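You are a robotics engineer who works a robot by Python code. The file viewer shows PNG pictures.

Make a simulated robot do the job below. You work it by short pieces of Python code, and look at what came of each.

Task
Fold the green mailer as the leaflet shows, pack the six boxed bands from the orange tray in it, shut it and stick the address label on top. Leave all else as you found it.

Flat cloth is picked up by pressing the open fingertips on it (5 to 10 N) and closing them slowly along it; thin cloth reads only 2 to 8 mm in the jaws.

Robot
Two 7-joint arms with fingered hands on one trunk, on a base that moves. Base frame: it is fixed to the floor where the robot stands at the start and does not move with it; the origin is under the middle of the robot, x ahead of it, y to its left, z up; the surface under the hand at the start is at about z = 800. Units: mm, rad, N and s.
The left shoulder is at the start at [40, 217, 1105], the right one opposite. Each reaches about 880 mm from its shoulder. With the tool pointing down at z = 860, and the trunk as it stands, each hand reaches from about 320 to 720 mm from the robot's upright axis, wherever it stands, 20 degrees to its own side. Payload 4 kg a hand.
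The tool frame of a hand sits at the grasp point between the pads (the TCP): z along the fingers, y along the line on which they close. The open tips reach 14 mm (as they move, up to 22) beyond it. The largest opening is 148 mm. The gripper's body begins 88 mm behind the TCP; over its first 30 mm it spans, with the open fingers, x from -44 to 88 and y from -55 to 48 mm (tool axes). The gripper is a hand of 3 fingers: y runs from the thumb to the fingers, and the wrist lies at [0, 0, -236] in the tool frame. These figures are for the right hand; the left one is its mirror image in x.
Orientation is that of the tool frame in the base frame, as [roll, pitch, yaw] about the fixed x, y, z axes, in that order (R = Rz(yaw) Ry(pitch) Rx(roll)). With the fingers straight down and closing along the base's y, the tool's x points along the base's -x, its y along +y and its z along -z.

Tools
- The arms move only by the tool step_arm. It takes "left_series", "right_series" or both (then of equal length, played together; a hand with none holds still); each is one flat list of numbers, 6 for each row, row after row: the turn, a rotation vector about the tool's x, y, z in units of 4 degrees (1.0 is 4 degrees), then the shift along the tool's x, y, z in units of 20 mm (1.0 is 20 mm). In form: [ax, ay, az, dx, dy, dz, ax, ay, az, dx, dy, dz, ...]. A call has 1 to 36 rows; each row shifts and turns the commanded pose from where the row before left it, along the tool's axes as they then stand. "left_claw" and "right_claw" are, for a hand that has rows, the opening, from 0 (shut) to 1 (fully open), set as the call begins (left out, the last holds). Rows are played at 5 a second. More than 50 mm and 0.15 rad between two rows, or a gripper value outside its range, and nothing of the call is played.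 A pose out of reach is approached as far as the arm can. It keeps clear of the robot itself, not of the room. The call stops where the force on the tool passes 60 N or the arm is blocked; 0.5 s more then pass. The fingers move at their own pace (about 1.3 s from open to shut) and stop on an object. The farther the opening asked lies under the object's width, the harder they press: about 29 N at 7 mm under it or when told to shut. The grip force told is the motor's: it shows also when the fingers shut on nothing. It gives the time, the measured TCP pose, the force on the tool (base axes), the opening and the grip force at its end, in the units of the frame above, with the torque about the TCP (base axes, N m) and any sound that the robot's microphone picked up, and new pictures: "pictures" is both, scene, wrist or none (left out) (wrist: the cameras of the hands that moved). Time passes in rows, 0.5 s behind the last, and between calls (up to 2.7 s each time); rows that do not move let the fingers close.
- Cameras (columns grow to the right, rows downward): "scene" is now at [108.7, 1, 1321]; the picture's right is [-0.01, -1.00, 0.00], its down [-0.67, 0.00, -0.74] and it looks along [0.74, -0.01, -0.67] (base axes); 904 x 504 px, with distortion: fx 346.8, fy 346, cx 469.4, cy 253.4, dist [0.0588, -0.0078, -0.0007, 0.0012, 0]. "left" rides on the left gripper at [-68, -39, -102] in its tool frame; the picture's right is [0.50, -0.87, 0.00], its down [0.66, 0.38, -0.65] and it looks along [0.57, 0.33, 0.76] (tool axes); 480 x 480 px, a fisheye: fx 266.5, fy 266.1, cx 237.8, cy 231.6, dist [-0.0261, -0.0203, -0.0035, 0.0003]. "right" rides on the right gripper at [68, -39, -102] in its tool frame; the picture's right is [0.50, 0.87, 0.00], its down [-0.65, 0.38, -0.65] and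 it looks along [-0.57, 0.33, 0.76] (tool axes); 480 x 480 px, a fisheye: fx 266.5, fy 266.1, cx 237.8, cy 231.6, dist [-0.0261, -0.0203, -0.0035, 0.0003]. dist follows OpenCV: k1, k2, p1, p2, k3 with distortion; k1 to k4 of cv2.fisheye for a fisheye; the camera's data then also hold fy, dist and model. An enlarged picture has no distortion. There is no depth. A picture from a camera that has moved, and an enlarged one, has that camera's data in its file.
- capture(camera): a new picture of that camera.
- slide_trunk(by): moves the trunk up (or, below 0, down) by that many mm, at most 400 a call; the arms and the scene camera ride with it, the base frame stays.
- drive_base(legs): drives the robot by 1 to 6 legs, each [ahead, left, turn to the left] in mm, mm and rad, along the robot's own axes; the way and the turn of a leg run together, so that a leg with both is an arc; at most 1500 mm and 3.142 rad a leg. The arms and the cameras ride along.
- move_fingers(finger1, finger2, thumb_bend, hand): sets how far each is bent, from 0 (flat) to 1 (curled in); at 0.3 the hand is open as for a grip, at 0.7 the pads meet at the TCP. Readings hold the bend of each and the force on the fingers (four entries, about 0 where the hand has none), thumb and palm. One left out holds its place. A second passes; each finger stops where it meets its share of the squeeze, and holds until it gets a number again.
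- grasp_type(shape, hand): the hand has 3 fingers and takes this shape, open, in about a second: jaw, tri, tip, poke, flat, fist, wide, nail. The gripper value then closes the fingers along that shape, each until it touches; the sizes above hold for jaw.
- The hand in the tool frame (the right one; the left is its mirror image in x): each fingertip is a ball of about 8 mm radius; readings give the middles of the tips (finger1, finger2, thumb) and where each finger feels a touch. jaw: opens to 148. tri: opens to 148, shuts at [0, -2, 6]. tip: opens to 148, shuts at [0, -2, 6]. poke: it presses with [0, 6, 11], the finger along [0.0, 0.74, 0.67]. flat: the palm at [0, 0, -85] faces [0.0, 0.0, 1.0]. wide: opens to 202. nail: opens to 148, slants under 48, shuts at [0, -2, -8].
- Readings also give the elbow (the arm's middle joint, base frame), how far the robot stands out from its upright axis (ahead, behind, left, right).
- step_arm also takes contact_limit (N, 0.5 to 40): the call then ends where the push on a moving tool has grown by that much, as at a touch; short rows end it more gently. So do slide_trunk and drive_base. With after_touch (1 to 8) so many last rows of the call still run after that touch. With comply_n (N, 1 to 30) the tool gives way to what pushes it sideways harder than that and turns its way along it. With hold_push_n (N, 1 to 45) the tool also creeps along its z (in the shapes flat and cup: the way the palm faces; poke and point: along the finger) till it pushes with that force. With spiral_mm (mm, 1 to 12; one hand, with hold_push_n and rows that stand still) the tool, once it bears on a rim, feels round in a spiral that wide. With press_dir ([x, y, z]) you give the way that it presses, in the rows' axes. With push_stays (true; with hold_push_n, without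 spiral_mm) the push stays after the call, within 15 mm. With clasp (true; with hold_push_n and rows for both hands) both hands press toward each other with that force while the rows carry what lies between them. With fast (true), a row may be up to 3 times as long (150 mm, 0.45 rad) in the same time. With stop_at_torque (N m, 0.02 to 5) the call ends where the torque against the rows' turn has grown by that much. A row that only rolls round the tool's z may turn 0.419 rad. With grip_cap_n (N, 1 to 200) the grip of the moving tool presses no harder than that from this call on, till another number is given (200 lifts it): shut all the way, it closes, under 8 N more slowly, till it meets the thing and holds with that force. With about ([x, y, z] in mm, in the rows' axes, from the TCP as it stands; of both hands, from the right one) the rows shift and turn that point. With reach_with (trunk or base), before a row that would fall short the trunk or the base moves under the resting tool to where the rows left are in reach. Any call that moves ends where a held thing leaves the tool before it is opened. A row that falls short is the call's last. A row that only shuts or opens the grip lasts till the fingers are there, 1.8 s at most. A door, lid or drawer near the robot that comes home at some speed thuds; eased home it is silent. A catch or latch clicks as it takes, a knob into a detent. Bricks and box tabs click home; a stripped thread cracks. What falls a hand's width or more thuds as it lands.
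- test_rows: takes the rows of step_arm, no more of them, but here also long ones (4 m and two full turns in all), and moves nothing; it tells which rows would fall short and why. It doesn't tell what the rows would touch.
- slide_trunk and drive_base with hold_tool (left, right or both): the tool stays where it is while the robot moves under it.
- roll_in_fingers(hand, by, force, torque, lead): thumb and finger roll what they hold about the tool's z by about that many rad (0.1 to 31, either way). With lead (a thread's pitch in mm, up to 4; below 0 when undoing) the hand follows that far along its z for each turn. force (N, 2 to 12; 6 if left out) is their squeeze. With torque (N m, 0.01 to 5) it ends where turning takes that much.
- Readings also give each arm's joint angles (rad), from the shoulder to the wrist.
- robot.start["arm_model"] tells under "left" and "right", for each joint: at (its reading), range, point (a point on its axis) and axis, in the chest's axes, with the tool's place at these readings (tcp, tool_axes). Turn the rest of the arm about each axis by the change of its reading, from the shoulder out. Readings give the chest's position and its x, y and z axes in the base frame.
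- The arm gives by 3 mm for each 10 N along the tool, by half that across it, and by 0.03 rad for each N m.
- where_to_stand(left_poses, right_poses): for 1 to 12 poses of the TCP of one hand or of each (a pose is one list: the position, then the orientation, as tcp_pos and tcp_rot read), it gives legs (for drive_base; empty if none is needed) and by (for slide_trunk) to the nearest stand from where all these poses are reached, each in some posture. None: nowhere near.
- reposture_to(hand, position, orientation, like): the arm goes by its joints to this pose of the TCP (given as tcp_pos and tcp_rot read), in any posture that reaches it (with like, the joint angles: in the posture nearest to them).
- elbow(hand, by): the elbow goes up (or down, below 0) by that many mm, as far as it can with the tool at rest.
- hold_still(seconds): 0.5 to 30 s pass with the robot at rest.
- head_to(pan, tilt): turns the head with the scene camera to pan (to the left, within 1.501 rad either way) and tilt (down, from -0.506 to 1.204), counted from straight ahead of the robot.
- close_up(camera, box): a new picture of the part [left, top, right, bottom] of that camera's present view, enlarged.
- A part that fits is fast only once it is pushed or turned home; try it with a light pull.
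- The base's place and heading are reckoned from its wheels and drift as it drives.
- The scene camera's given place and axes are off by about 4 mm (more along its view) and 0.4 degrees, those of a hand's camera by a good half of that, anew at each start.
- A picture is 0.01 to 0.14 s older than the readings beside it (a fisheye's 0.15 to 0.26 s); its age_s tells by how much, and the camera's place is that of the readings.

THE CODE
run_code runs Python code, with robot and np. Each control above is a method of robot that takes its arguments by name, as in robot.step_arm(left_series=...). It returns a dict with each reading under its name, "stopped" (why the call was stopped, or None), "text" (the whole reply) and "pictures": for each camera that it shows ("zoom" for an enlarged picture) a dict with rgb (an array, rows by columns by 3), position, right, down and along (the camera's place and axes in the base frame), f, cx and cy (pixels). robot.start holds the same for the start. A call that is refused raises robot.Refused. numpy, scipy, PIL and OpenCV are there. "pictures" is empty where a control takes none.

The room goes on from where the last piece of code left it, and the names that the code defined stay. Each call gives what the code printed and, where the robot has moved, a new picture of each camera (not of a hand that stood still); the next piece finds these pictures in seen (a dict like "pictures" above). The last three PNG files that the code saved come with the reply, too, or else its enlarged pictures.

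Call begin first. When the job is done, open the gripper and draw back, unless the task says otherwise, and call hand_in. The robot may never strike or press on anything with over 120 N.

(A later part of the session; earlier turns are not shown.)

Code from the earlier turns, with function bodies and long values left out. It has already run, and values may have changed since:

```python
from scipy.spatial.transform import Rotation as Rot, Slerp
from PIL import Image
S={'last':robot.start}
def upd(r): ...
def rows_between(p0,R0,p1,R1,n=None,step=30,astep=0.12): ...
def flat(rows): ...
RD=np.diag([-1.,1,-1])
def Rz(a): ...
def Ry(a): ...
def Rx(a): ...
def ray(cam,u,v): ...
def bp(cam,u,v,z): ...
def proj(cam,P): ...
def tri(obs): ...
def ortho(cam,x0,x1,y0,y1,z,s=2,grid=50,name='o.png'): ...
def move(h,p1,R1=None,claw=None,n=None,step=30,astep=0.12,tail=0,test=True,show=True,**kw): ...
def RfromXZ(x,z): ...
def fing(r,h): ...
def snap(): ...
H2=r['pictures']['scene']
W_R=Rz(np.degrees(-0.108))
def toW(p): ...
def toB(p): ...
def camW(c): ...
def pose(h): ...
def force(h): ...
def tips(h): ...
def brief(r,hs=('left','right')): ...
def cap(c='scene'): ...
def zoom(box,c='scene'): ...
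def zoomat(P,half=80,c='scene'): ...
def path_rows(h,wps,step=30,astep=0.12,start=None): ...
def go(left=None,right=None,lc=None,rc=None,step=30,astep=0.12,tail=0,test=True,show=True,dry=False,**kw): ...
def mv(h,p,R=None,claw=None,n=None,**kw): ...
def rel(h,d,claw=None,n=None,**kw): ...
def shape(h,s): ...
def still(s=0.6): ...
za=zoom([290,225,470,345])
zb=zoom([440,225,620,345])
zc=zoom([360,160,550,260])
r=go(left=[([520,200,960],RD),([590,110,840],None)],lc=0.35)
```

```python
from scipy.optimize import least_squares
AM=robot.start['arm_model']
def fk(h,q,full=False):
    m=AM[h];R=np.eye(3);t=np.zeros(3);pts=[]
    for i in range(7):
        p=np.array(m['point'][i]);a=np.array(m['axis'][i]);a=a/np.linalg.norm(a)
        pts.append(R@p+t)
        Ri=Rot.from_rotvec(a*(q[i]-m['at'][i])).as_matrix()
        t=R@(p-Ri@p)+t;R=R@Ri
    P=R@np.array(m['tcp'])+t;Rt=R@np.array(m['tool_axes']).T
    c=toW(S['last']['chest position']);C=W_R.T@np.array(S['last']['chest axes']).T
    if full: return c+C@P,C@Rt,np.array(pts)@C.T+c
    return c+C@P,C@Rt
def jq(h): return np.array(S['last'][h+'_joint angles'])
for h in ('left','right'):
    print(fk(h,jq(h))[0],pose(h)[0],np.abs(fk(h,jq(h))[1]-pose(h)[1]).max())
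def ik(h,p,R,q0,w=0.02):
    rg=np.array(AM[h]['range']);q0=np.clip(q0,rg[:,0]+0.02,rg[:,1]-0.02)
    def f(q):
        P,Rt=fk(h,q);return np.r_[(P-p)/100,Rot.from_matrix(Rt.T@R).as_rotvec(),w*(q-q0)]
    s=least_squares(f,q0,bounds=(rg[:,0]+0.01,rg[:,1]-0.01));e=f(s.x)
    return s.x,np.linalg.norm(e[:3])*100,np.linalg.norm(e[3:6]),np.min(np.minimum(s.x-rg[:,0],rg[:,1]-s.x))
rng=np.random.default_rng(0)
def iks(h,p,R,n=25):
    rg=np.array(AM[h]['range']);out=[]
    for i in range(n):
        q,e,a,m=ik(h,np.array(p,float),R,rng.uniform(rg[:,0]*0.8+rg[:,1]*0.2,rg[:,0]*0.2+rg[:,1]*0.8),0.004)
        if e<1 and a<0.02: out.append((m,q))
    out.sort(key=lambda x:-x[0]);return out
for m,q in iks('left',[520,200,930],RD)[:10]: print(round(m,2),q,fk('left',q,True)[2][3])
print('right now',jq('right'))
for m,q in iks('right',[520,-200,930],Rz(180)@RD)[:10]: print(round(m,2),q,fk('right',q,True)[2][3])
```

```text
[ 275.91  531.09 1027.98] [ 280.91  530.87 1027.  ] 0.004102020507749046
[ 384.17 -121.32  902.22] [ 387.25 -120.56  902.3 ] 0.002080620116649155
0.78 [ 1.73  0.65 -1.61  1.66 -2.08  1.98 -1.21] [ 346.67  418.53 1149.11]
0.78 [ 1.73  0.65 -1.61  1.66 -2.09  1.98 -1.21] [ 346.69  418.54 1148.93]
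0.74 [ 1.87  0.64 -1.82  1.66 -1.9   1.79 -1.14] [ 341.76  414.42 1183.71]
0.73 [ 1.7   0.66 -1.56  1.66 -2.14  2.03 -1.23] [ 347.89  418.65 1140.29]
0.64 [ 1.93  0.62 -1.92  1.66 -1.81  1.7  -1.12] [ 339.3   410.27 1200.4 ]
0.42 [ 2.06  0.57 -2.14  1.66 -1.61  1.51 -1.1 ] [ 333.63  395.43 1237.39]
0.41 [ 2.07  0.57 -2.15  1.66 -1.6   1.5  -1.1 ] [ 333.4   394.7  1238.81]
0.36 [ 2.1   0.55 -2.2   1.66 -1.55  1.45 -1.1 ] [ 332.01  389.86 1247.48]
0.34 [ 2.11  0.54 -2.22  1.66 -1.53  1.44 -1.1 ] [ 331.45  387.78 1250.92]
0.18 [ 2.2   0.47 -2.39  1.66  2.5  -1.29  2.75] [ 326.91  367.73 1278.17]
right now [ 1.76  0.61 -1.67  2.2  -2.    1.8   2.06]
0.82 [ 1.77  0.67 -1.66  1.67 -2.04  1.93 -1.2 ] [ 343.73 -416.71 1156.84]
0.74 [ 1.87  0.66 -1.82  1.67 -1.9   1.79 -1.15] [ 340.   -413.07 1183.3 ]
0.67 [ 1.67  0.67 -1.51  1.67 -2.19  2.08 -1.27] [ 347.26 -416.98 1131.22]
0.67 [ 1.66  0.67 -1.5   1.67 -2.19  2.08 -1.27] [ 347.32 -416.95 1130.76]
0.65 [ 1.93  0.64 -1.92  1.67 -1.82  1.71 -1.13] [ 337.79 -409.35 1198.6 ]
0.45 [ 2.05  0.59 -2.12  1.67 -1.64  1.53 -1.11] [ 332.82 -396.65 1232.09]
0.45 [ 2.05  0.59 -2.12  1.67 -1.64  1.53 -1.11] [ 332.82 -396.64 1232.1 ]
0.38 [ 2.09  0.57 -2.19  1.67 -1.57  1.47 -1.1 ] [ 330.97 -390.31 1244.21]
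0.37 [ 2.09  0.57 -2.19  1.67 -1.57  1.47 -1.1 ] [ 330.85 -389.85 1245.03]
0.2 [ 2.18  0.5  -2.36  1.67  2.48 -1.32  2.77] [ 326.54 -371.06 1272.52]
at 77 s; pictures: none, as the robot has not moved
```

```python
def repost(h,p,R,like=None):
    a=dict(hand=h,position=[float(x) for x in toB(p)],orientation=[float(x) for x in Rot.from_matrix(W_R@R).as_euler('xyz')])
    if like is not None: a['like']=[float(x) for x in like]
    r=upd(robot.reposture_to(**a)); brief(r,(h,)); print(jq(h)); return r
repost('left',[470,280,1000],RD,[1.8,0.8,-1.65,1.8,-2.0,1.9,-1.3])
r=go(left=[([590,110,900],RD),([590,110,835],None)],lc=0.35); print(jq('left'))
r=mv('left',[590,110,805],n=15,contact_limit=4)
r=upd(robot.step_arm(left_series=[0]*6*8,hold_push_n=12,push_stays=True)); brief(r); print(tips('left'))
```

```text
t 81.0 stopped: None
  L p [470.  279.  999.2] z [-0.  0. -1.] y [0. 1. 0.] F [-0.5  0.5  0.1] w 148.3 gf 0.1 ff [0.0, 0.0, 0.0, 0.0, 0.0, 0.0]
[ 1.97  0.89 -1.7   1.82 -1.99  2.08 -1.35]
t 83.7 stopped: None
  L p [591.5 110.3 835.3] z [ 0.  0. -1.] y [0. 1. 0.] F [-0.8 -0.2  0.1] w 51.0 gf 0.1 ff [0.0, 0.1, 0.0, 0.0, 0.0, 0.1]
[ 1.58  0.35 -1.7   1.29 -2.07  1.75 -1.18]
t 86.7 stopped: stopped in row 12 (left hand): the force on the tool changed by as much as was asked; the commanded pose now lies on the row's line, as far along as the tool got
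  L p [590.4 109.8 818.4] z [ 0.  0. -1.] y [0. 1. 0.] F [-0.2  0.1  0.2] w 51.4 gf 0.0 ff [0.3, 0.9, 0.0, 0.1, 0.0, 0.0]
   >> left_touch: [-, [28.9, 16.1, 15.2], -]
   >> stopped in row 12 (left hand): the force on the tool changed by as much as was asked; the commanded pose now lies on the row's line, as far along as the tool got
t 88.5 stopped: None
  L p [589.1 110.  818.1] z [ 0.  0. -1.] y [-0.  1.  0.] F [-0.8  1.5 11.5] w 53.1 gf 0.1 ff [2.5, 7.3, 0.1, 0.0, 1.8, 0.1]
  R p [ 387.8 -122.8  901.6] z [ 0. -0. -1.] y [-0.5   0.86 -0.  ] F [0.3 0.2 0.8] w 47.0 gf 0.0 ff [0.1, 0.0, 0.1, 0.1, 0.1, 0.0]
   >> left_touch: [[-27.8, 17.1, 15.6], [30.0, 15.8, 14.9], [1.1, -36.8, 14.8]]
[[617.6  126.47 811.8 ]
 [560.59 127.35 812.22]
 [588.21  75.86 812.47]]
at 89 s; pictures: scene, left
```

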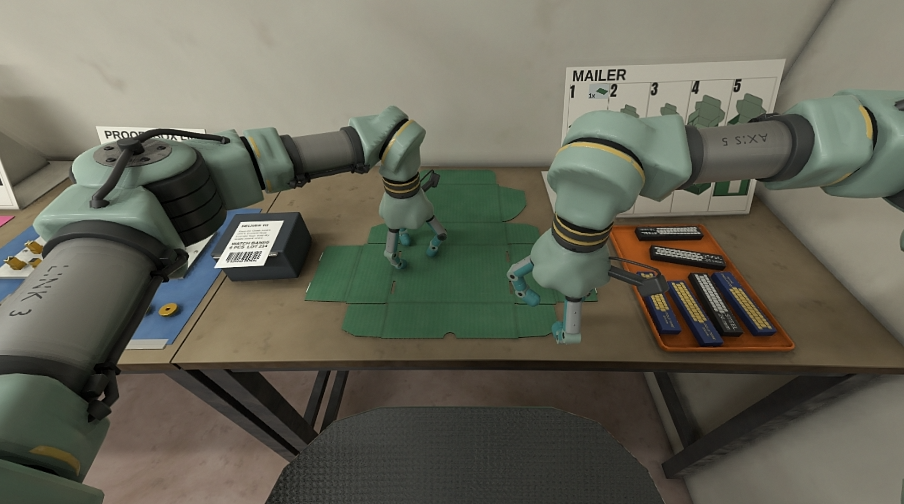

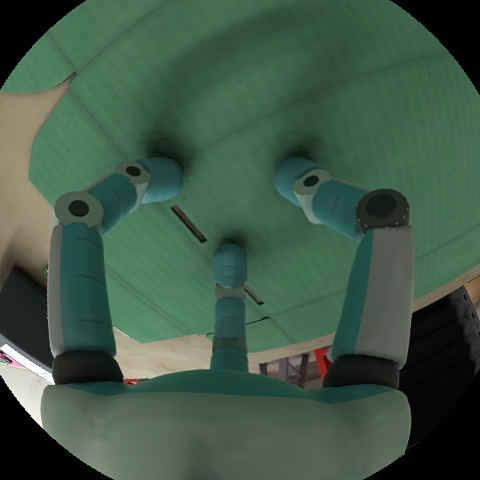

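```python
Rn=Ry(-4)@Rz(30)@RD
print(Rn[:,2])
mv('right',[422,-30,860],Rn)
mv('right',[422,-30,818],Rn)
r=mv('right',[422,-30,795],n=23,contact_limit=2.5)
r=upd(robot.step_arm(right_series=[0]*6*5,hold_push_n=3)); brief(r); print(tips('right'),r['right_fingertips'])
z=zoomat(tips('right')[0],70,'right')
```

```text
[ 0.07  0.   -1.  ]
t 89.9 stopped: None
  R p [421.8 -26.3 860.4] z [ 0.07 -0.   -1.  ] y [-0.5   0.87 -0.04] F [ 0.4 -0.3  0. ] w 47.0 gf 0.1 ff [0.0, 0.0, 0.0, 0.0, 0.0, 0.0]
   >> left_touch: [[-27.9, 18.0, 15.0], [29.3, 16.0, 15.2], [0.6, -37.9, 15.2]]
t 90.9 stopped: None
  R p [421.7 -31.4 817. ] z [ 0.07 -0.   -1.  ] y [-0.5   0.86 -0.04] F [ 0.3 -0.3 -0.2] w 47.0 gf 0.1 ff [0.1, 0.1, 0.0, 0.1, 0.1, 0.0]
   >> left_touch: [[-28.2, 18.3, 14.4], [30.2, 14.8, 15.7], -]
t 95.2 stopped: stopped in row 19 (right hand): the force on the tool changed by as much as was asked; the commanded pose now lies on the row's line, as far along as the tool got
  R p [422.8 -31.1 802.5] z [ 0.07 -0.   -1.  ] y [-0.5   0.86 -0.04] F [-0.1 -0.2  0.1] w 37.2 gf 10.1 ff [0.0, 0.0, 0.0, 0.0, 0.0, 0.1]
   >> left_touch: [[-28.2, 17.6, 15.5], [28.3, 15.9, 15.4], -]
   >> stopped in row 19 (right hand): the force on the tool changed by as much as was asked; the commanded pose now lies on the row's line, as far along as the tool got
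t 96.6 stopped: None
  L p [589.1 109.9 818.6] z [ 0.  0. -1.] y [0. 1. 0.] F [-1.2  1.8 12.1] w 52.6 gf 0.0 ff [4.2, 8.2, 0.0, 0.0, 0.0, 0.1]
  R p [423.2 -30.8 802.5] z [ 0.07  0.   -1.  ] y [-0.5   0.86 -0.04] F [ 0.2 -0.7  4.8] w 43.8 gf 0.1 ff [0.0, 2.8, 0.0, 0.0, 1.4, 0.1]
   >> left_touch: [[-28.6, 16.8, 15.0], [30.0, 14.9, 15.1], -]
   >> right_touch: [-, [-19.4, 16.2, -0.5], [5.4, -25.1, -1.0]]
[[393.3  -30.6  808.52]
 [437.67  -5.03 813.11]
 [437.92 -56.87 812.  ]] [[25.3, 14.9, -8.2], [-26.1, 14.6, -9.5], [-0.2, -30.3, -8.4]]
at 97 s; pictures: scene, right, 126_zoom.png
```

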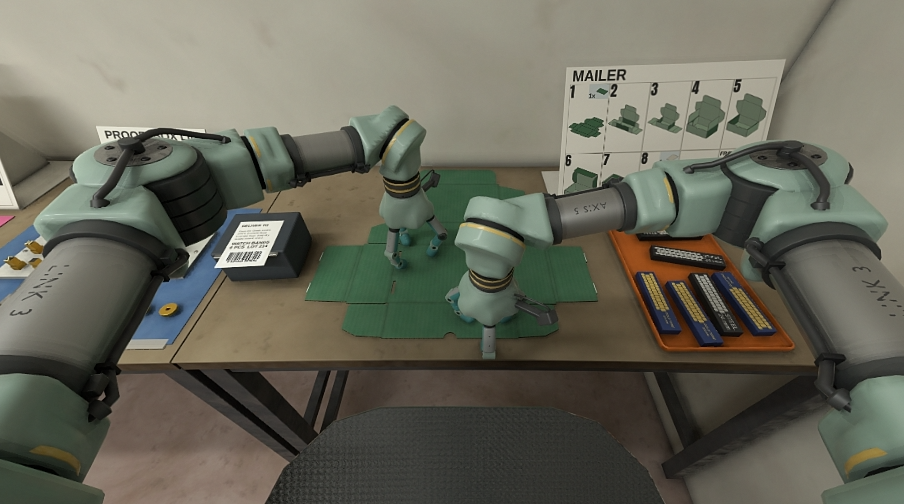

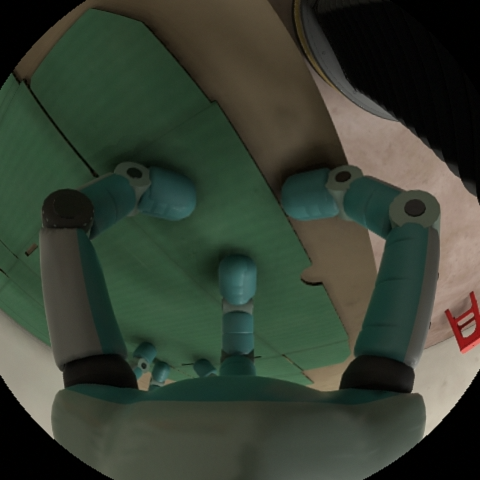

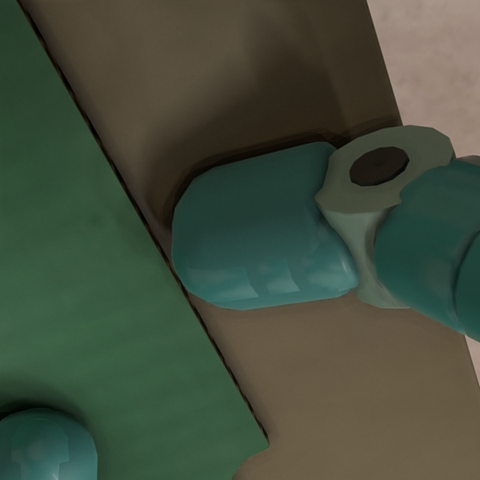

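```python
Rn=Ry(-5.5)@Rz(30)@RD
def fr(h):
    r=S['last'];p,R=pose(h);t=r.get(h+'_touch')
    print('   tips',tips(h).round(1).tolist(),'ff',r[h+'_finger forces'],'F',force(h).round(1),'touch',t)
p,R=pose('right')
r=mv('right',p+[0,0,0.5],Rn,n=2)
r=upd(robot.step_arm(right_series=[0]*6*5,hold_push_n=2)); brief(r,('right',)); fr('right')
for i in range(5):
    p,R=pose('right')
    rows=rows_between(p,R,p+[3.0,0,0],R,2)
    r=upd(robot.step_arm(right_series=flat(rows),hold_push_n=2)); print(pose('right')[0]); fr('right')
z=zoomat(tips('right')[0],70,'right')
```

```text
t 97.6 stopped: None
  R p [422.  -31.6 801.9] z [ 0.09  0.   -1.  ] y [-0.49  0.87 -0.04] F [0.  0.5 2.6] w 43.4 gf 0.0 ff [0.5, 1.8, 0.0, 0.0, 0.7, 0.0]
   >> left_touch: [[-29.1, 17.8, 14.8], [29.2, 15.7, 14.6], -]
   >> right_touch: [[27.3, 13.9, 0.7], [-20.5, 17.3, -0.6], [4.7, -26.1, 0.0]]
t 98.9 stopped: None
  R p [421.7 -31.3 802. ] z [ 0.09  0.   -1.  ] y [-0.49  0.87 -0.04] F [-1.4  0.3  1.3] w 43.2 gf 0.1 ff [0.1, 2.1, 0.1, 0.0, 0.1, 0.0]
   >> left_touch: [[-28.0, 17.6, 15.7], [30.3, 16.1, 15.1], -]
   >> right_touch: [-, [-20.8, 17.5, -0.4], -]
   tips [[391.8, -30.9, 807.6], [436.5, -4.3, 811.2], [435.3, -57.2, 811.1]] ff [0.1, 2.1, 0.1, 0.0, 0.1, 0.0] F [-1.4  0.3  1.3] touch [None, [-20.8, 17.5, -0.4], None]
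[425.8  -31.69 802.9 ]
   tips [[395.8, -31.2, 808.4], [440.2, -6.3, 812.6], [439.3, -57.6, 812.1]] ff [0.1, 0.1, 0.0, 0.0, 0.1, 0.1] F [ 0.1 -1.1  0.4] touch [None, [-20.8, 17.5, -0.4], None]
[428.07 -31.34 802.6 ]
   tips [[396.1, -31.8, 807.1], [442.1, -6.2, 812.0], [441.7, -57.3, 811.7]] ff [2.9, 0.3, 0.0, 0.1, 0.5, 0.0] F [-2.3  0.5  2.6] touch [[24.0, 13.5, -2.2], None, [5.4, -25.5, 0.0]]
[429.56 -31.18 803.4 ]
   tips [[396.2, -31.4, 808.0], [443.6, -6.0, 812.7], [443.2, -57.1, 812.5]] ff [6.2, 0.1, 0.0, 0.1, 0.1, 0.0] F [-4.6 -0.5  3.3] touch [[23.6, 13.3, -1.4], None, None]
[432.82 -31.53 804.4 ]
   tips [[399.9, -32.0, 809.9], [446.9, -6.4, 813.7], [446.4, -57.4, 813.5]] ff [6.9, 0.0, 0.0, 0.0, 0.0, 0.0] F [-4.6 -1.7  2.9] touch [[23.0, 14.9, -0.6], None, None]
[434.98 -32.   803.  ]
   tips [[404.8, -32.5, 808.4], [449.0, -6.8, 812.3], [448.6, -57.9, 812.1]] ff [6.0, 0.0, 0.0, 0.0, 0.0, 0.0] F [-5.  -2.4  0.7] touch [[21.7, 15.7, -0.3], None, None]
at 104 s; pictures: scene, right, 137_zoom.png
```

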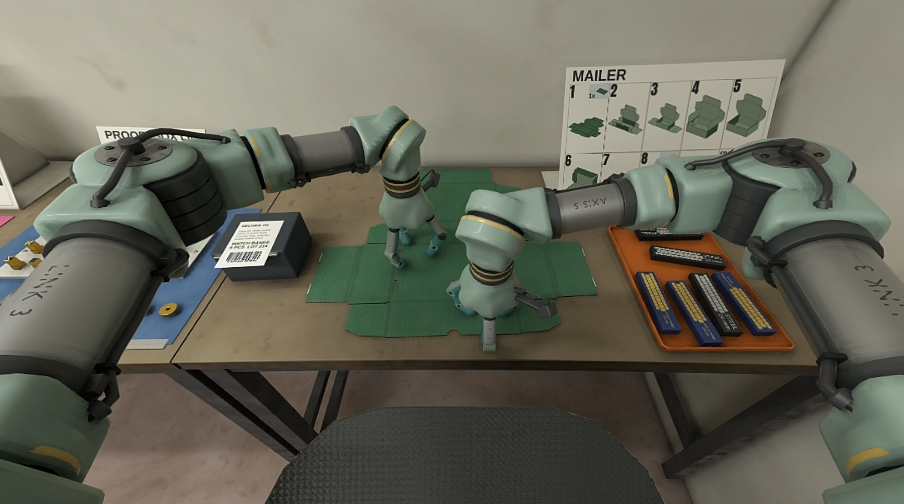

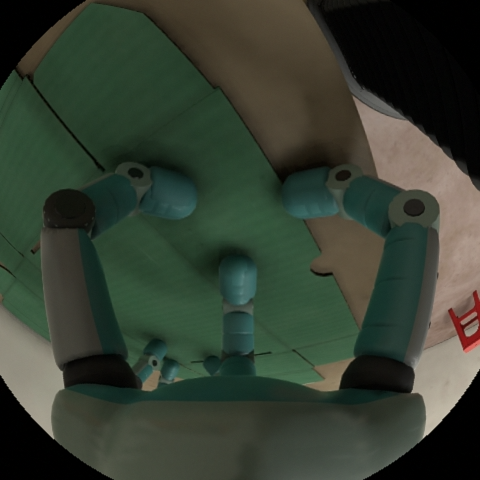

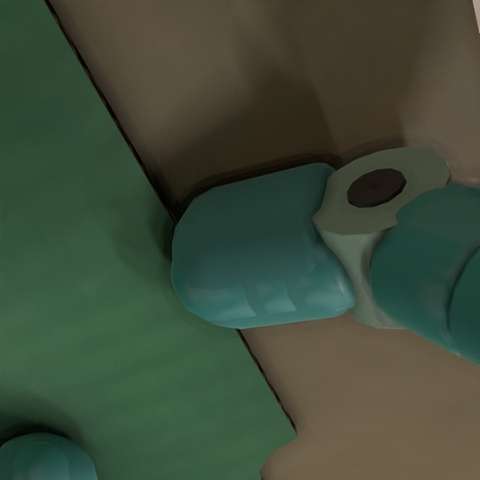

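```python
r=upd(robot.step_arm(left_series=[0]*6*8,hold_push_n=25,push_stays=True)); brief(r); fr('right')
for i in range(4):
    p,R=pose('right')
    rows=rows_between(p,R,p+[1.0,0,2.0],R,2)
    r=upd(robot.step_arm(right_series=flat(rows))); print(pose('right')[0]); fr('right')
z=zoomat(tips('right')[0],70,'right')
```

```text
t 106.4 stopped: None
  L p [589.4 106.9 814. ] z [ 0.01 -0.01 -1.  ] y [ 0.    1.   -0.01] F [-3.5  0.2 25.4] w 47.3 gf 0.7 ff [4.9, 5.5, 0.0, 0.0, 14.2, 0.1]
  R p [434.9 -31.6 803.1] z [ 0.09 -0.   -1.  ] y [-0.49  0.87 -0.04] F [-3.1 -1.4  0.1] w 43.1 gf 0.0 ff [4.1, 0.1, 0.0, 0.0, 0.0, 0.1]
   >> left_touch: [[-16.7, 11.9, 11.0], [19.3, 11.7, 10.9], [2.5, -28.0, 12.2]]
   >> right_touch: [[18.9, 16.4, -1.9], -, -]
   tips [[404.9, -31.0, 809.6], [448.9, -6.4, 812.4], [448.6, -57.5, 812.2]] ff [4.1, 0.1, 0.0, 0.0, 0.0, 0.1] F [-3.1 -1.4  0.1] touch [[18.9, 16.4, -1.9], None, None]
[436.22 -31.36 805.2 ]
   tips [[405.6, -31.7, 810.5], [450.1, -6.2, 814.6], [449.9, -57.2, 814.4]] ff [3.3, 0.1, 0.0, 0.0, 0.1, 0.0] F [-3.2  0.1  0.1] touch [[19.7, 18.1, -0.5], None, None]
[436.9  -31.09 807.9 ]
   tips [[405.0, -31.4, 812.1], [450.8, -5.9, 817.3], [450.5, -56.9, 817.1]] ff [3.1, 0.0, 0.1, 0.0, 0.0, 0.1] F [-1.9 -0.3 -1. ] touch [[21.2, 18.3, -0.1], None, None]
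[439.17 -30.74 810.  ]
   tips [[407.0, -31.7, 815.6], [453.1, -5.5, 819.4], [452.8, -56.6, 819.2]] ff [4.2, 0.0, 0.0, 0.0, 0.0, 0.1] F [-4.4 -1.  -1. ] touch [[22.5, 17.1, -0.3], None, None]
[437.71 -32.11 812.6 ]
   tips [[407.0, -33.3, 818.2], [451.6, -6.9, 822.0], [451.4, -58.0, 821.8]] ff [4.6, 0.0, 0.0, 0.1, 0.0, 0.0] F [-4.7 -1.4 -1.2] touch [[21.2, 17.3, -0.8], None, None]
at 110 s; pictures: scene, right, left, 145_zoom.png
```

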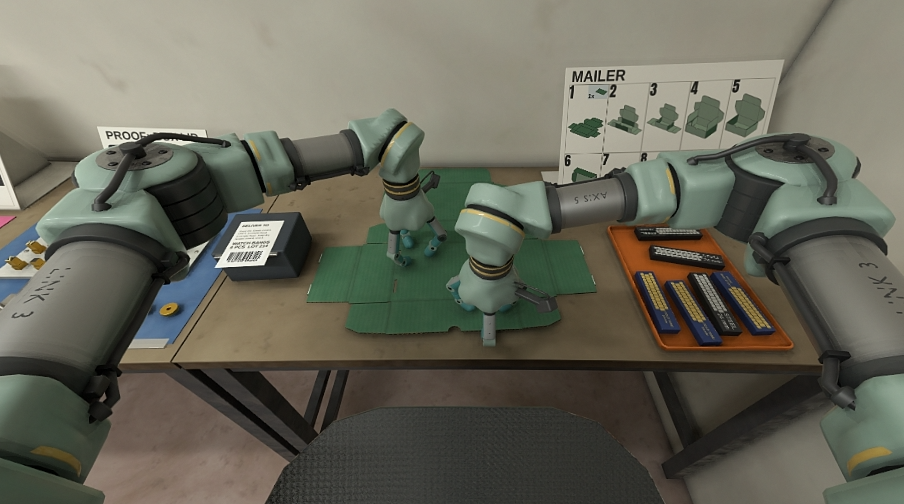

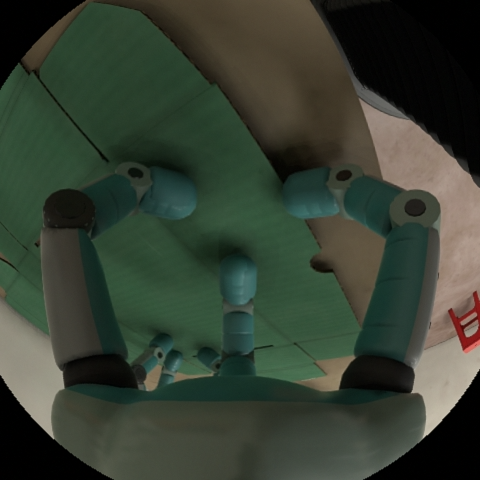

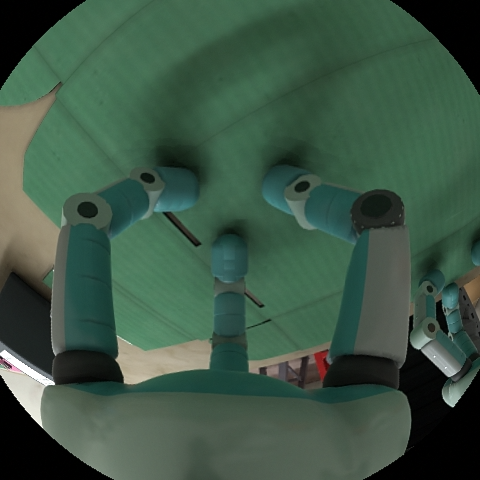

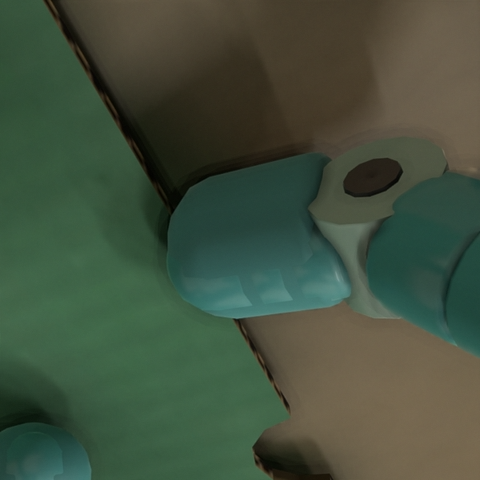

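```python
def rotabout(p,R,c,axis,deg,degR=None):
    axis=np.array(axis,float)/np.linalg.norm(axis)
    Q=Rot.from_rotvec(axis*np.radians(deg)).as_matrix()
    return c+Q@(p-c),Q@R
def nail_arc(h,fi,c,axis,total,dstep=6,Fr=4.0,follow=1.0,nail=np.array([0,0,0.]),verbose=True):
    axis=np.array(axis,float)/np.linalg.norm(axis)
    done=0
    while done<total-1e-6:
        p,R=pose(h); tl=np.array(S['last'][h+'_fingertips'][fi]); 
        inward=-np.r_[tl[:2],0];inward/=np.linalg.norm(inward)
        nl=tl+5*inward+np.array([0,0,8.]); N=p+R@nl
        rad=(N-c)-axis*((N-c)@axis); rr=np.linalg.norm(rad); u=rad/rr
        fcur=S['last'][h+'_finger forces'][[0,1,4][fi]]
        dr=np.clip((fcur-Fr)*0.35,-1.2,1.2)
        N1,_=rotabout(N+u*dr,R,c,axis,dstep); R1=Rot.from_rotvec(axis*np.radians(dstep*follow)).as_matrix()@R
        p1=N1-R1@nl
        r=upd(robot.step_arm(**{h+'_series':flat(rows_between(p,R,p1,R1,3))})); done+=dstep
        ang=np.degrees(np.arctan2(u[2],np.hypot(u[0],u[1])))
        f2=r[h+'_finger forces'][[0,1,4][fi]]
        if verbose: print('ang~%.0f r %.1f f %.1f'%(ang+dstep,rr,f2),'F',force(h).round(1),r[h+'_finger forces'],r['stopped'] or '')
        if f2<0.3 or r['stopped']: print('lost contact'); return False
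    return True
a=np.radians(3.0); AX=np.array([-np.sin(a),np.cos(a),0])
ok=nail_arc('right',0,np.array([483.,-33,802]),AX,30,dstep=6,follow=0.6)
z=zoomat(tips('right')[0],90,'right')
```

```text
ang~13 r 70.7 f 0.0 F [ 0.6 -0.2 -0.1] [0.0, 0.0, 0.1, 0.0, 0.1, 0.0] 
lost contact
at 111 s; pictures: scene, right, 149_zoom.png
```

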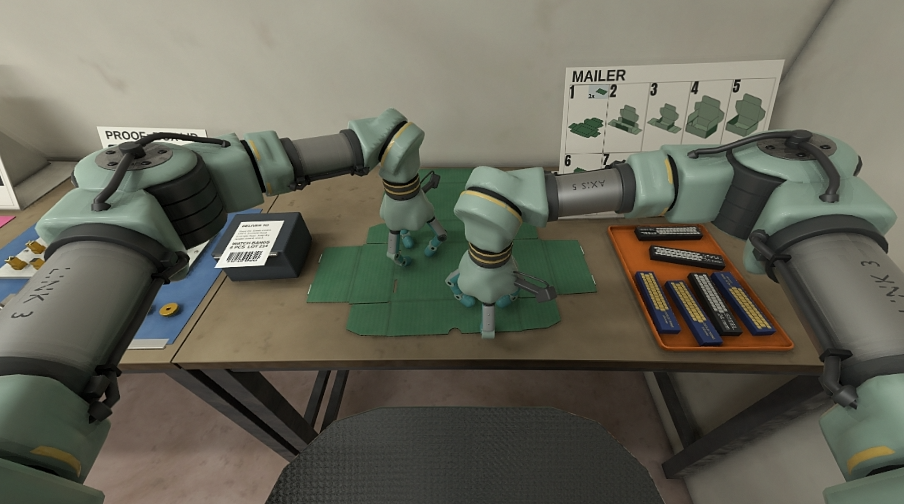

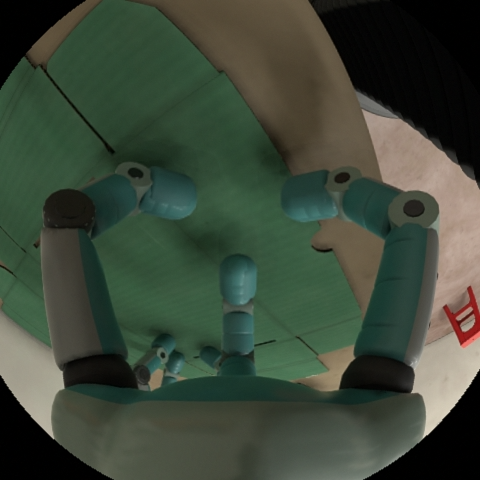

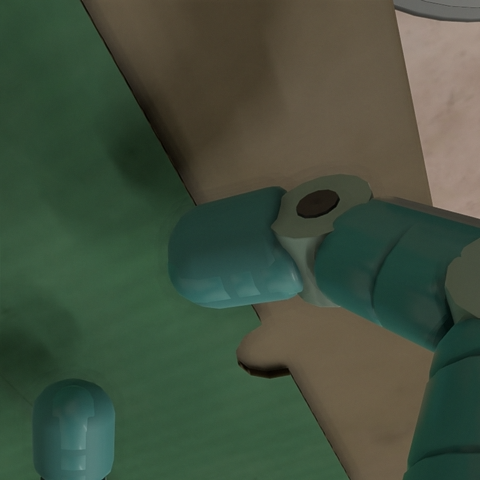

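```python
rel('right',[-15,0,40],show=False)
mv('right',[380,-200,880],Rz(30)@RD)
za=zoom([330,270,570,350]); ortho(za,380,560,-170,240,803,2.5,50,'a.png')
zb=zoomat([410,30,803],50); Image.fromarray(zb['rgb']).save('b.png')
```

```text
t 114.1 stopped: None
  R p [ 378.9 -199.4  880.2] z [ 0. -0. -1.] y [-0.5   0.87 -0.  ] F [ 0.5 -0.6 -1.1] w 42.6 gf 0.0 ff [0.0, 0.0, 0.0, 0.0, 0.0, 0.0]
   >> left_touch: [[-17.9, 14.8, 11.9], [18.7, 13.1, 11.8], [1.4, -28.4, 11.9]]
at 114 s; pictures: scene, right, a.png, b.png
```

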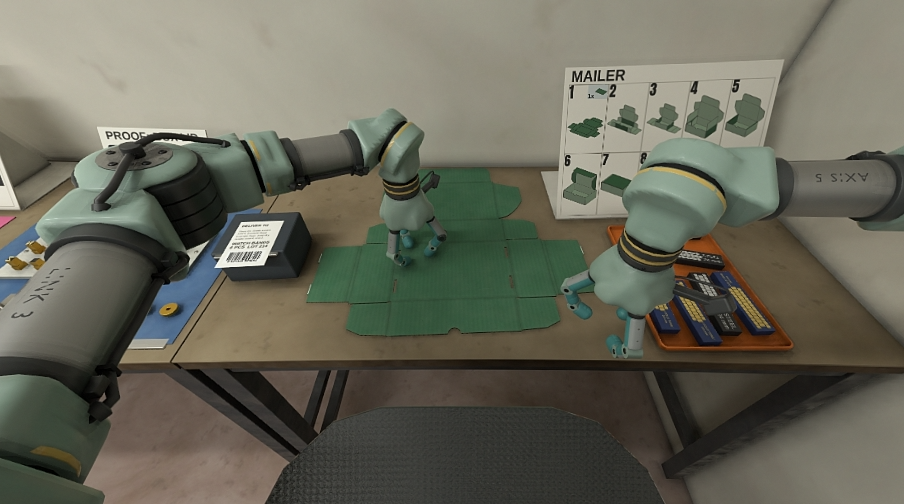

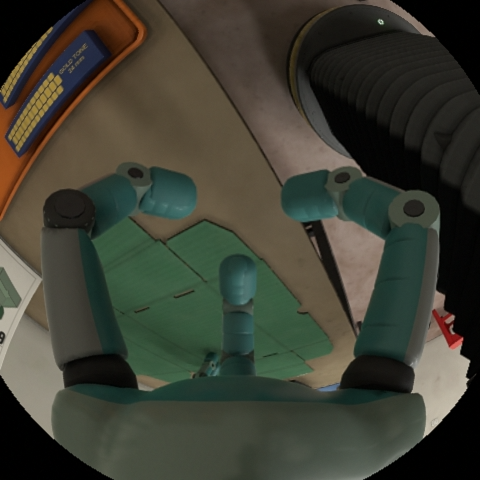

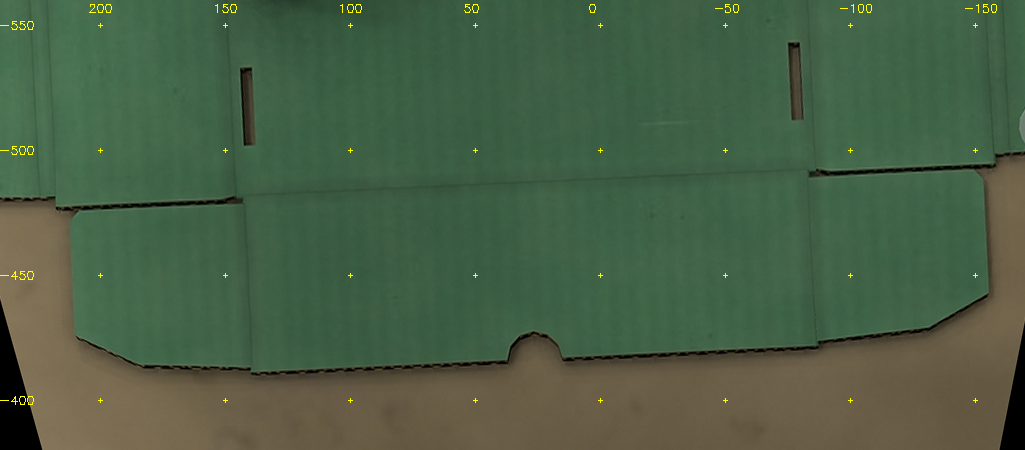

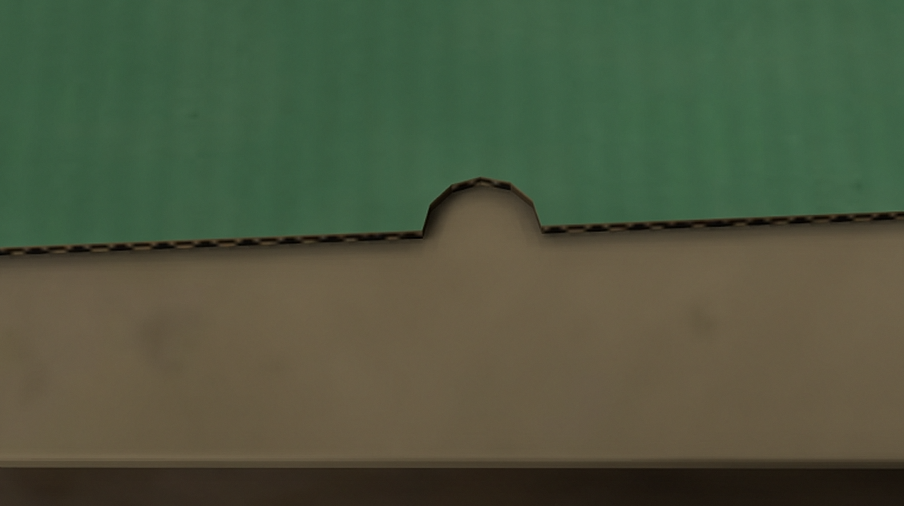

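```python
c=cap('right'); print(c['position'])
for uv in [(312,70),(335,125),(365,175),(440,268),(468,300)]:
    o,w=ray(c,*uv); print(uv,w,[ (o+w*(y-o[1])/w[1]).round(0).tolist() for y in (-150,-100)])
sc=cap()
for uv in [(383,407),(467,407),(550,407),(610,432),(660,495),(275,490)]:
    print(uv,[bp(sc,*uv,z).round(0).tolist() for z in (950,900,850,800)])
H2w=camW(H2); print(H2w['position'])
for uv in [(850,0),(770,170),(650,400),(904,300),(700,500),(765,175),(830,340),(904,190)]:
    o,w=ray(H2w,*uv); print(uv,w,[ (o+w*(y-o[1])/w[1]).round(0).tolist() for y in (-300,-650)])
r=upd(robot.head_to(pan=-1.5,tilt=0.5)); H3=camW(r['pictures']['scene']); Image.fromarray(H3['rgb']).save('a.png')
r=upd(robot.head_to(pan=0,tilt=0.85))
```

```text
[ 339.8  -266.43  981.  ]
(312, 70) [-0.19  0.2  -0.96] [[231.0, -150.0, 416.0], [184.0, -100.0, 173.0]]
(335, 125) [-0.17  0.41 -0.9 ] [[292.0, -150.0, 724.0], [272.0, -100.0, 614.0]]
(365, 175) [-0.19  0.59 -0.79] [[302.0, -150.0, 824.0], [286.0, -100.0, 757.0]]
(440, 268) [-0.32  0.83 -0.45] [[295.0, -150.0, 918.0], [275.0, -100.0, 891.0]]
(468, 300) [-0.39  0.87 -0.3 ] [[288.0, -150.0, 942.0], [266.0, -100.0, 925.0]]
(383, 407) [[243.0, 88.0, 950.0], [262.0, 100.0, 900.0], [280.0, 112.0, 850.0], [299.0, 124.0, 800.0]]
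(467, 407) [[243.0, 3.0, 950.0], [261.0, 3.0, 900.0], [280.0, 4.0, 850.0], [298.0, 4.0, 800.0]]
(550, 407) [[243.0, -81.0, 950.0], [262.0, -92.0, 900.0], [281.0, -103.0, 850.0], [299.0, -115.0, 800.0]]
(610, 432) [[221.0, -135.0, 950.0], [237.0, -153.0, 900.0], [252.0, -171.0, 850.0], [268.0, -190.0, 800.0]]
(660, 495) [[173.0, -162.0, 950.0], [182.0, -184.0, 900.0], [191.0, -206.0, 850.0], [200.0, -228.0, 800.0]]
(275, 490) [[176.0, 168.0, 950.0], [185.0, 191.0, 900.0], [195.0, 214.0, 850.0], [204.0, 237.0, 800.0]]
[ -35.81  -60.31 1331.3 ]
(850, 0) [-0.22 -0.98 -0.  ] [[-89.0, -300.0, 1331.0], [-168.0, -650.0, 1331.0]]
(770, 170) [-0.22 -0.93 -0.28] [[-94.0, -300.0, 1259.0], [-178.0, -650.0, 1153.0]]
(650, 400) [-0.15 -0.64 -0.76] [[-92.0, -300.0, 1046.0], [-175.0, -650.0, 629.0]]
(904, 300) [-0.45 -0.78 -0.43] [[-173.0, -300.0, 1199.0], [-373.0, -650.0, 1006.0]]
(700, 500) [-0.27 -0.5  -0.82] [[-163.0, -300.0, 937.0], [-348.0, -650.0, 361.0]]
(765, 175) [-0.22 -0.93 -0.29] [[-93.0, -300.0, 1256.0], [-176.0, -650.0, 1146.0]]
(830, 340) [-0.39 -0.75 -0.53] [[-161.0, -300.0, 1161.0], [-343.0, -650.0, 913.0]]
(904, 190) [-0.4  -0.88 -0.27] [[-144.0, -300.0, 1257.0], [-302.0, -650.0, 1148.0]]
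at 118 s; pictures: scene, a.png
```

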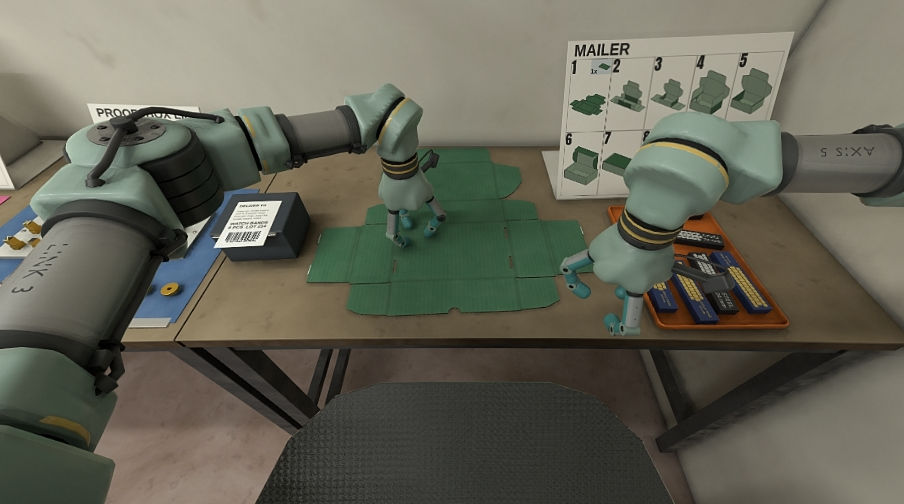

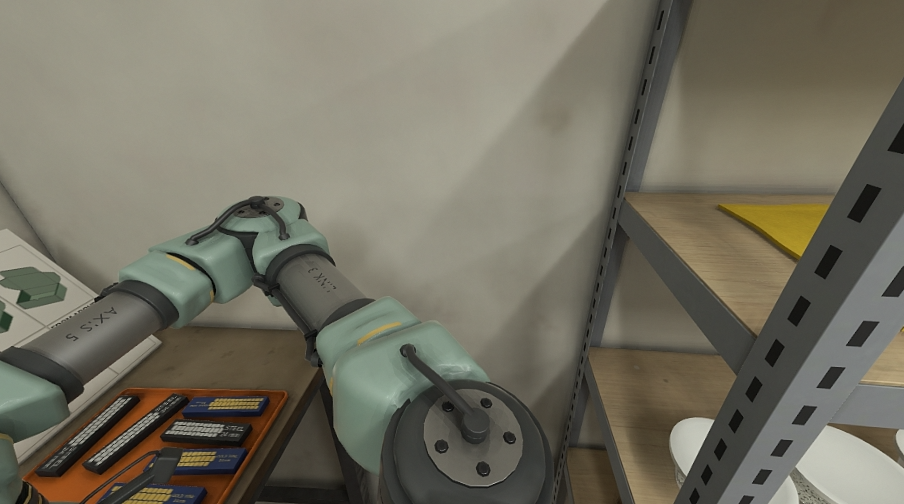

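```python
rel('left',[0,0,50],claw=0.35,show=False)
shape('right','jaw')
r=upd(robot.drive_base(legs=[[-60,15,0]])); brief(r); print(toW([r['robot x, y, heading'][0],r['robot x, y, heading'][1],0]),r['robot x, y, heading'])
go(left=[([560,130,870],RD)],right=[([560,-70,870],Rz(120)@RD)],lc=0.35,rc=0.35)
go(left=[([560,130,824],RD)],right=[([560,-70,824],None)])
r=upd(robot.step_arm(left_series=[0]*6*12,right_series=[0]*6*12,hold_push_n=5)); brief(r)
```

```text
t 122.7 stopped: None
  L p [530.  126.1 850.1] z [-0.  0. -1.] y [-0.  1.  0.] F [-0.4  0.7  0.1] w 51.7 gf 0.0 ff [0.0, 0.0, 0.1, 0.0, 0.1, 0.1]
  R p [ 322.1 -184.   879.7] z [-0. -0. -1.] y [-0.5   0.87 -0.  ] F [0.7 0.1 1. ] w 147.6 gf 0.0 ff [0.1, 0.0, 0.0, 0.0, 0.0, 0.0]
[-54.02  16.77   0.  ] [46.5, -3.6, -0.103]
t 126.8 stopped: None
  L p [559.5 130.6 869.7] z [ 0.  0. -1.] y [-0.  1.  0.] F [ 0.4  0.1 -0.5] w 51.7 gf 0.1 ff [0.0, 0.0, 0.1, 0.0, 0.0, 0.0]
  R p [558.5 -72.2 870.8] z [-0.   -0.01 -1.  ] y [-0.86 -0.5   0.  ] F [-0.3  0.2  0.2] w 51.3 gf 0.1 ff [0.1, 0.0, 0.1, 0.0, 0.1, 0.0]
t 127.7 stopped: None
  L p [559.4 129.6 825.5] z [ 0.  0. -1.] y [-0.  1.  0.] F [0.6 0.1 0.3] w 51.7 gf 0.1 ff [0.0, 0.1, 0.0, 0.1, 0.0, 0.0]
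  R p [559.7 -67.6 825.1] z [-0.   -0.01 -1.  ] y [-0.86 -0.5   0.  ] F [0.  0.  0.7] w 51.3 gf 0.0 ff [0.1, 0.0, 0.0, 0.1, 0.1, 0.0]
t 130.6 stopped: None
  L p [558.5 128.5 818.8] z [ 0.  0. -1.] y [0. 1. 0.] F [-0.9  1.3  5.5] w 51.9 gf 0.0 ff [0.3, 4.4, 0.0, 0.0, 0.3, 0.0]
  R p [559.3 -68.7 818.5] z [-0. -0. -1.] y [-0.87 -0.5   0.  ] F [0.2 1.  4.6] w 51.3 gf 0.0 ff [0.3, 4.3, 0.0, 0.1, 0.1, 0.0]
   >> left_touch: [[-29.1, 17.0, 15.3], [28.9, 16.0, 15.5], [-0.2, -36.8, 15.5]]
   >> right_touch: [[31.5, 15.3, 14.6], [-28.2, 16.6, 14.9], -]
at 131 s; pictures: scene, right, left
```

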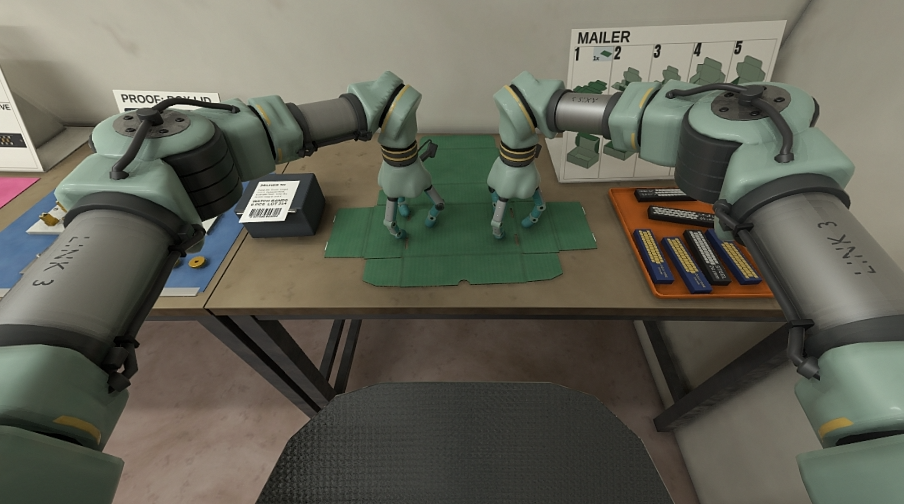

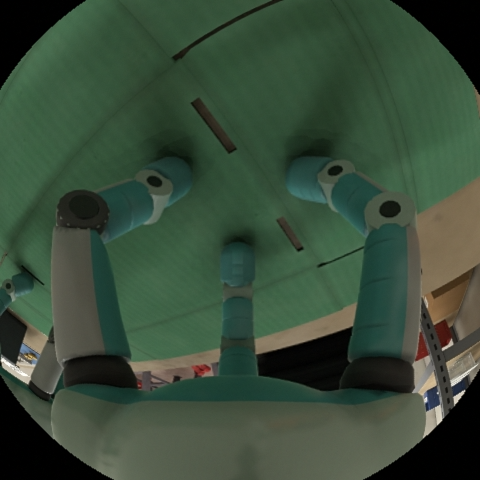

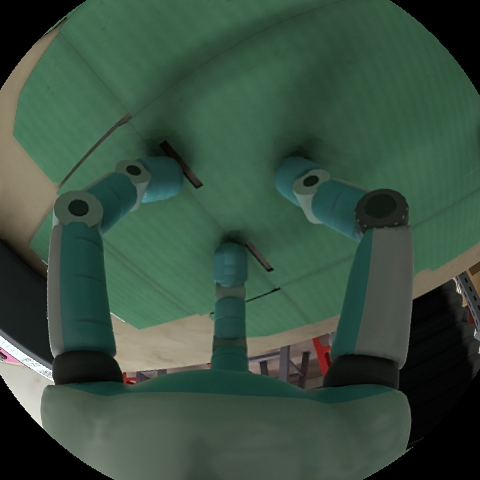

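```python
def drag2(c,d,deg,n=20,push=5):
    ser={}
    for h in ('left','right'):
        p,R=pose(h);p1,R1=rotabout(p,R,np.array([c[0],c[1],p[2]]),[0,0,1],deg)
        ser[h+'_series']=flat(rows_between(p,R,p1+np.array([d[0],d[1],0]),R1,n))
    r=upd(robot.step_arm(**ser,hold_push_n=push)); brief(r); return r
drag2([560,30],[-95,-10],-2.6)
go(left=[(pose('left')[0]+[0,0,40],None),([480,260,920],None)],right=[(pose('right')[0]+[0,0,40],None),([450,-220,920],None)])
za=zoom([300,220,640,340]); ortho(za,290,600,-260,300,803,2,50,'a.png')
```

```text
t 135.2 stopped: None
  L p [469.9 117.5 817.8] z [-0.  0. -1.] y [0.05 1.   0.  ] F [ 1.7 -0.3  5.4] w 51.9 gf 0.1 ff [0.0, 5.5, 0.1, 0.1, 0.1, 0.1]
  R p [461.4 -78.  817.1] z [ 0.01  0.   -1.  ] y [-0.88 -0.47 -0.01] F [1.  0.  4.6] w 52.3 gf 0.0 ff [0.6, 3.9, 0.0, 0.0, 0.0, 0.0]
   >> left_touch: [-, [27.9, 16.6, 15.0], -]
   >> right_touch: [[27.4, 18.4, 15.0], [-28.2, 19.1, 14.8], -]
t 137.5 stopped: None
  L p [477.6 261.9 917.7] z [-0. -0. -1.] y [ 0.04  1.   -0.  ] F [-0.8 -0.2 -0.1] w 51.7 gf 0.1 ff [0.0, 0.0, 0.0, 0.1, 0.0, 0.0]
  R p [ 448.1 -219.6  919.2] z [ 0.  0. -1.] y [-0.89 -0.46 -0.  ] F [ 0.1  0.3 -0.1] w 51.7 gf 0.1 ff [0.1, 0.0, 0.0, 0.0, 0.1, 0.0]
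at 137 s; pictures: scene, right, left, a.png
```

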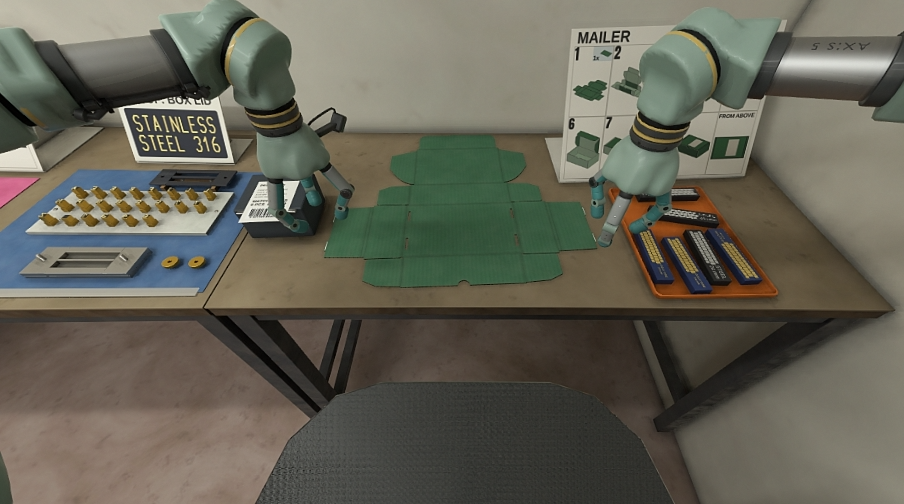

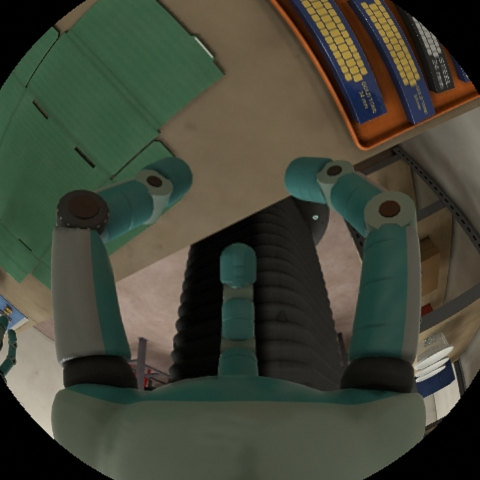

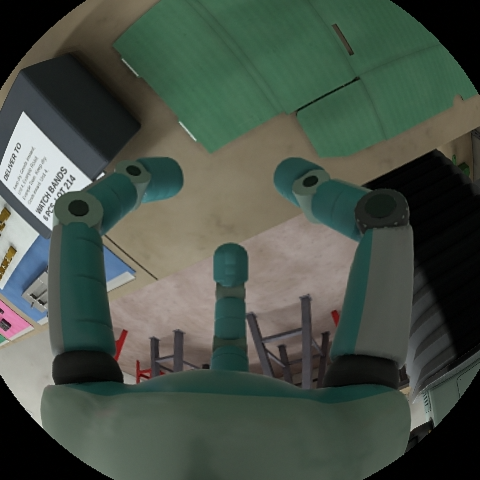

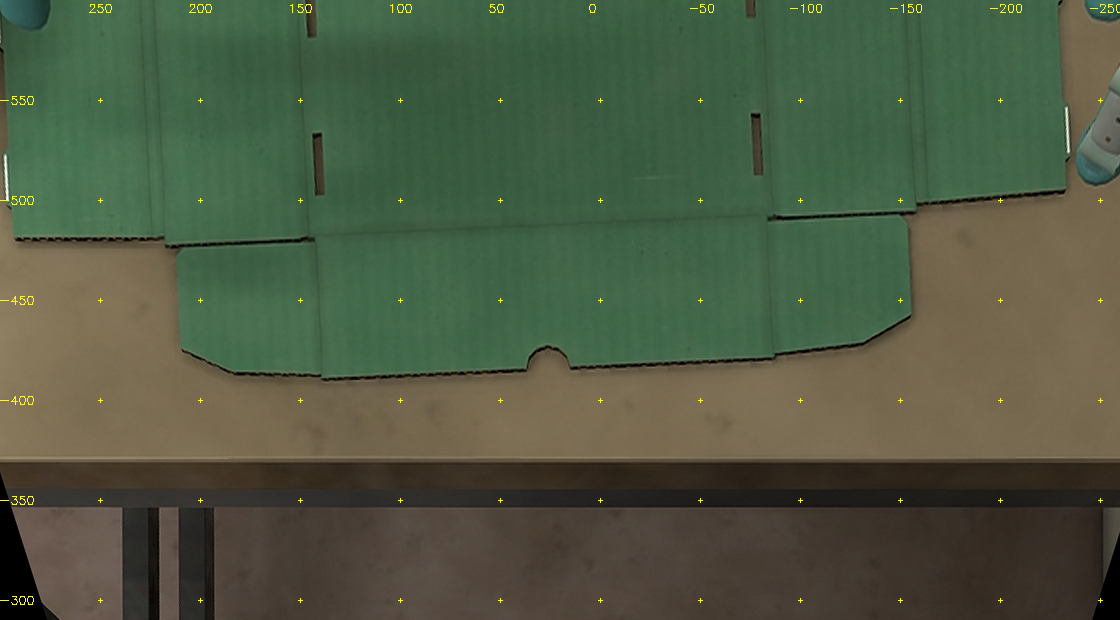

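```python
go(left=[([580,40,900],RD),([580,40,826],None)],lc=1.0)
r=upd(robot.step_arm(left_series=[0]*6*10,hold_push_n=6)); brief(r,('left',)); fr('left')
def drag1(h,c,d,deg,n=15,push=6):
    p,R=pose(h);p1,R1=rotabout(p,R,np.array([c[0],c[1],p[2]]),[0,0,1],deg)
    r=upd(robot.step_arm(**{h+'_series':flat(rows_between(p,R,p1+np.array([d[0],d[1],0]),R1,n))},hold_push_n=push)); brief(r,(h,)); return r
drag1('left',[560,30],[-40,-10],-2.6,10)
```

```text
t 141.1 stopped: None
  L p [581.8  41.5 825.8] z [ 0.  0. -1.] y [0. 1. 0.] F [-1.2 -1.   0.8] w 147.0 gf 0.0 ff [0.1, 0.1, 0.1, 0.0, 0.0, 0.1]
t 143.3 stopped: None
  L p [582.2  40.3 815.2] z [ 0. -0. -1.] y [ 0.  1. -0.] F [-0.1  1.   6.3] w 148.0 gf 0.0 ff [1.6, 2.3, 0.1, 0.1, 2.5, 0.0]
   >> left_touch: [[-70.6, 41.3, 12.7], [71.2, 41.6, 12.2], [-0.1, -82.2, 12.2]]
   tips [[652.6, 81.1, 809.9], [511.7, 81.7, 809.2], [582.2, -42.2, 808.6]] ff [1.6, 2.3, 0.1, 0.1, 2.5, 0.0] F [-0.1  1.   6.3] touch [[-70.6, 41.3, 12.7], [71.2, 41.6, 12.2], [-0.1, -82.2, 12.2]]
t 145.8 stopped: None
  L p [541.9  30.6 815.4] z [ 0.01  0.   -1.  ] y [0.05 1.   0.  ] F [3.7 0.4 4.2] w 146.7 gf 0.0 ff [1.2, 3.2, 0.0, 0.0, 1.2, 0.0]
   >> left_touch: [[-70.9, 40.8, 12.9], [71.3, 41.0, 12.2], [0.1, -81.9, 11.3]]
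at 146 s; pictures: scene, left
```

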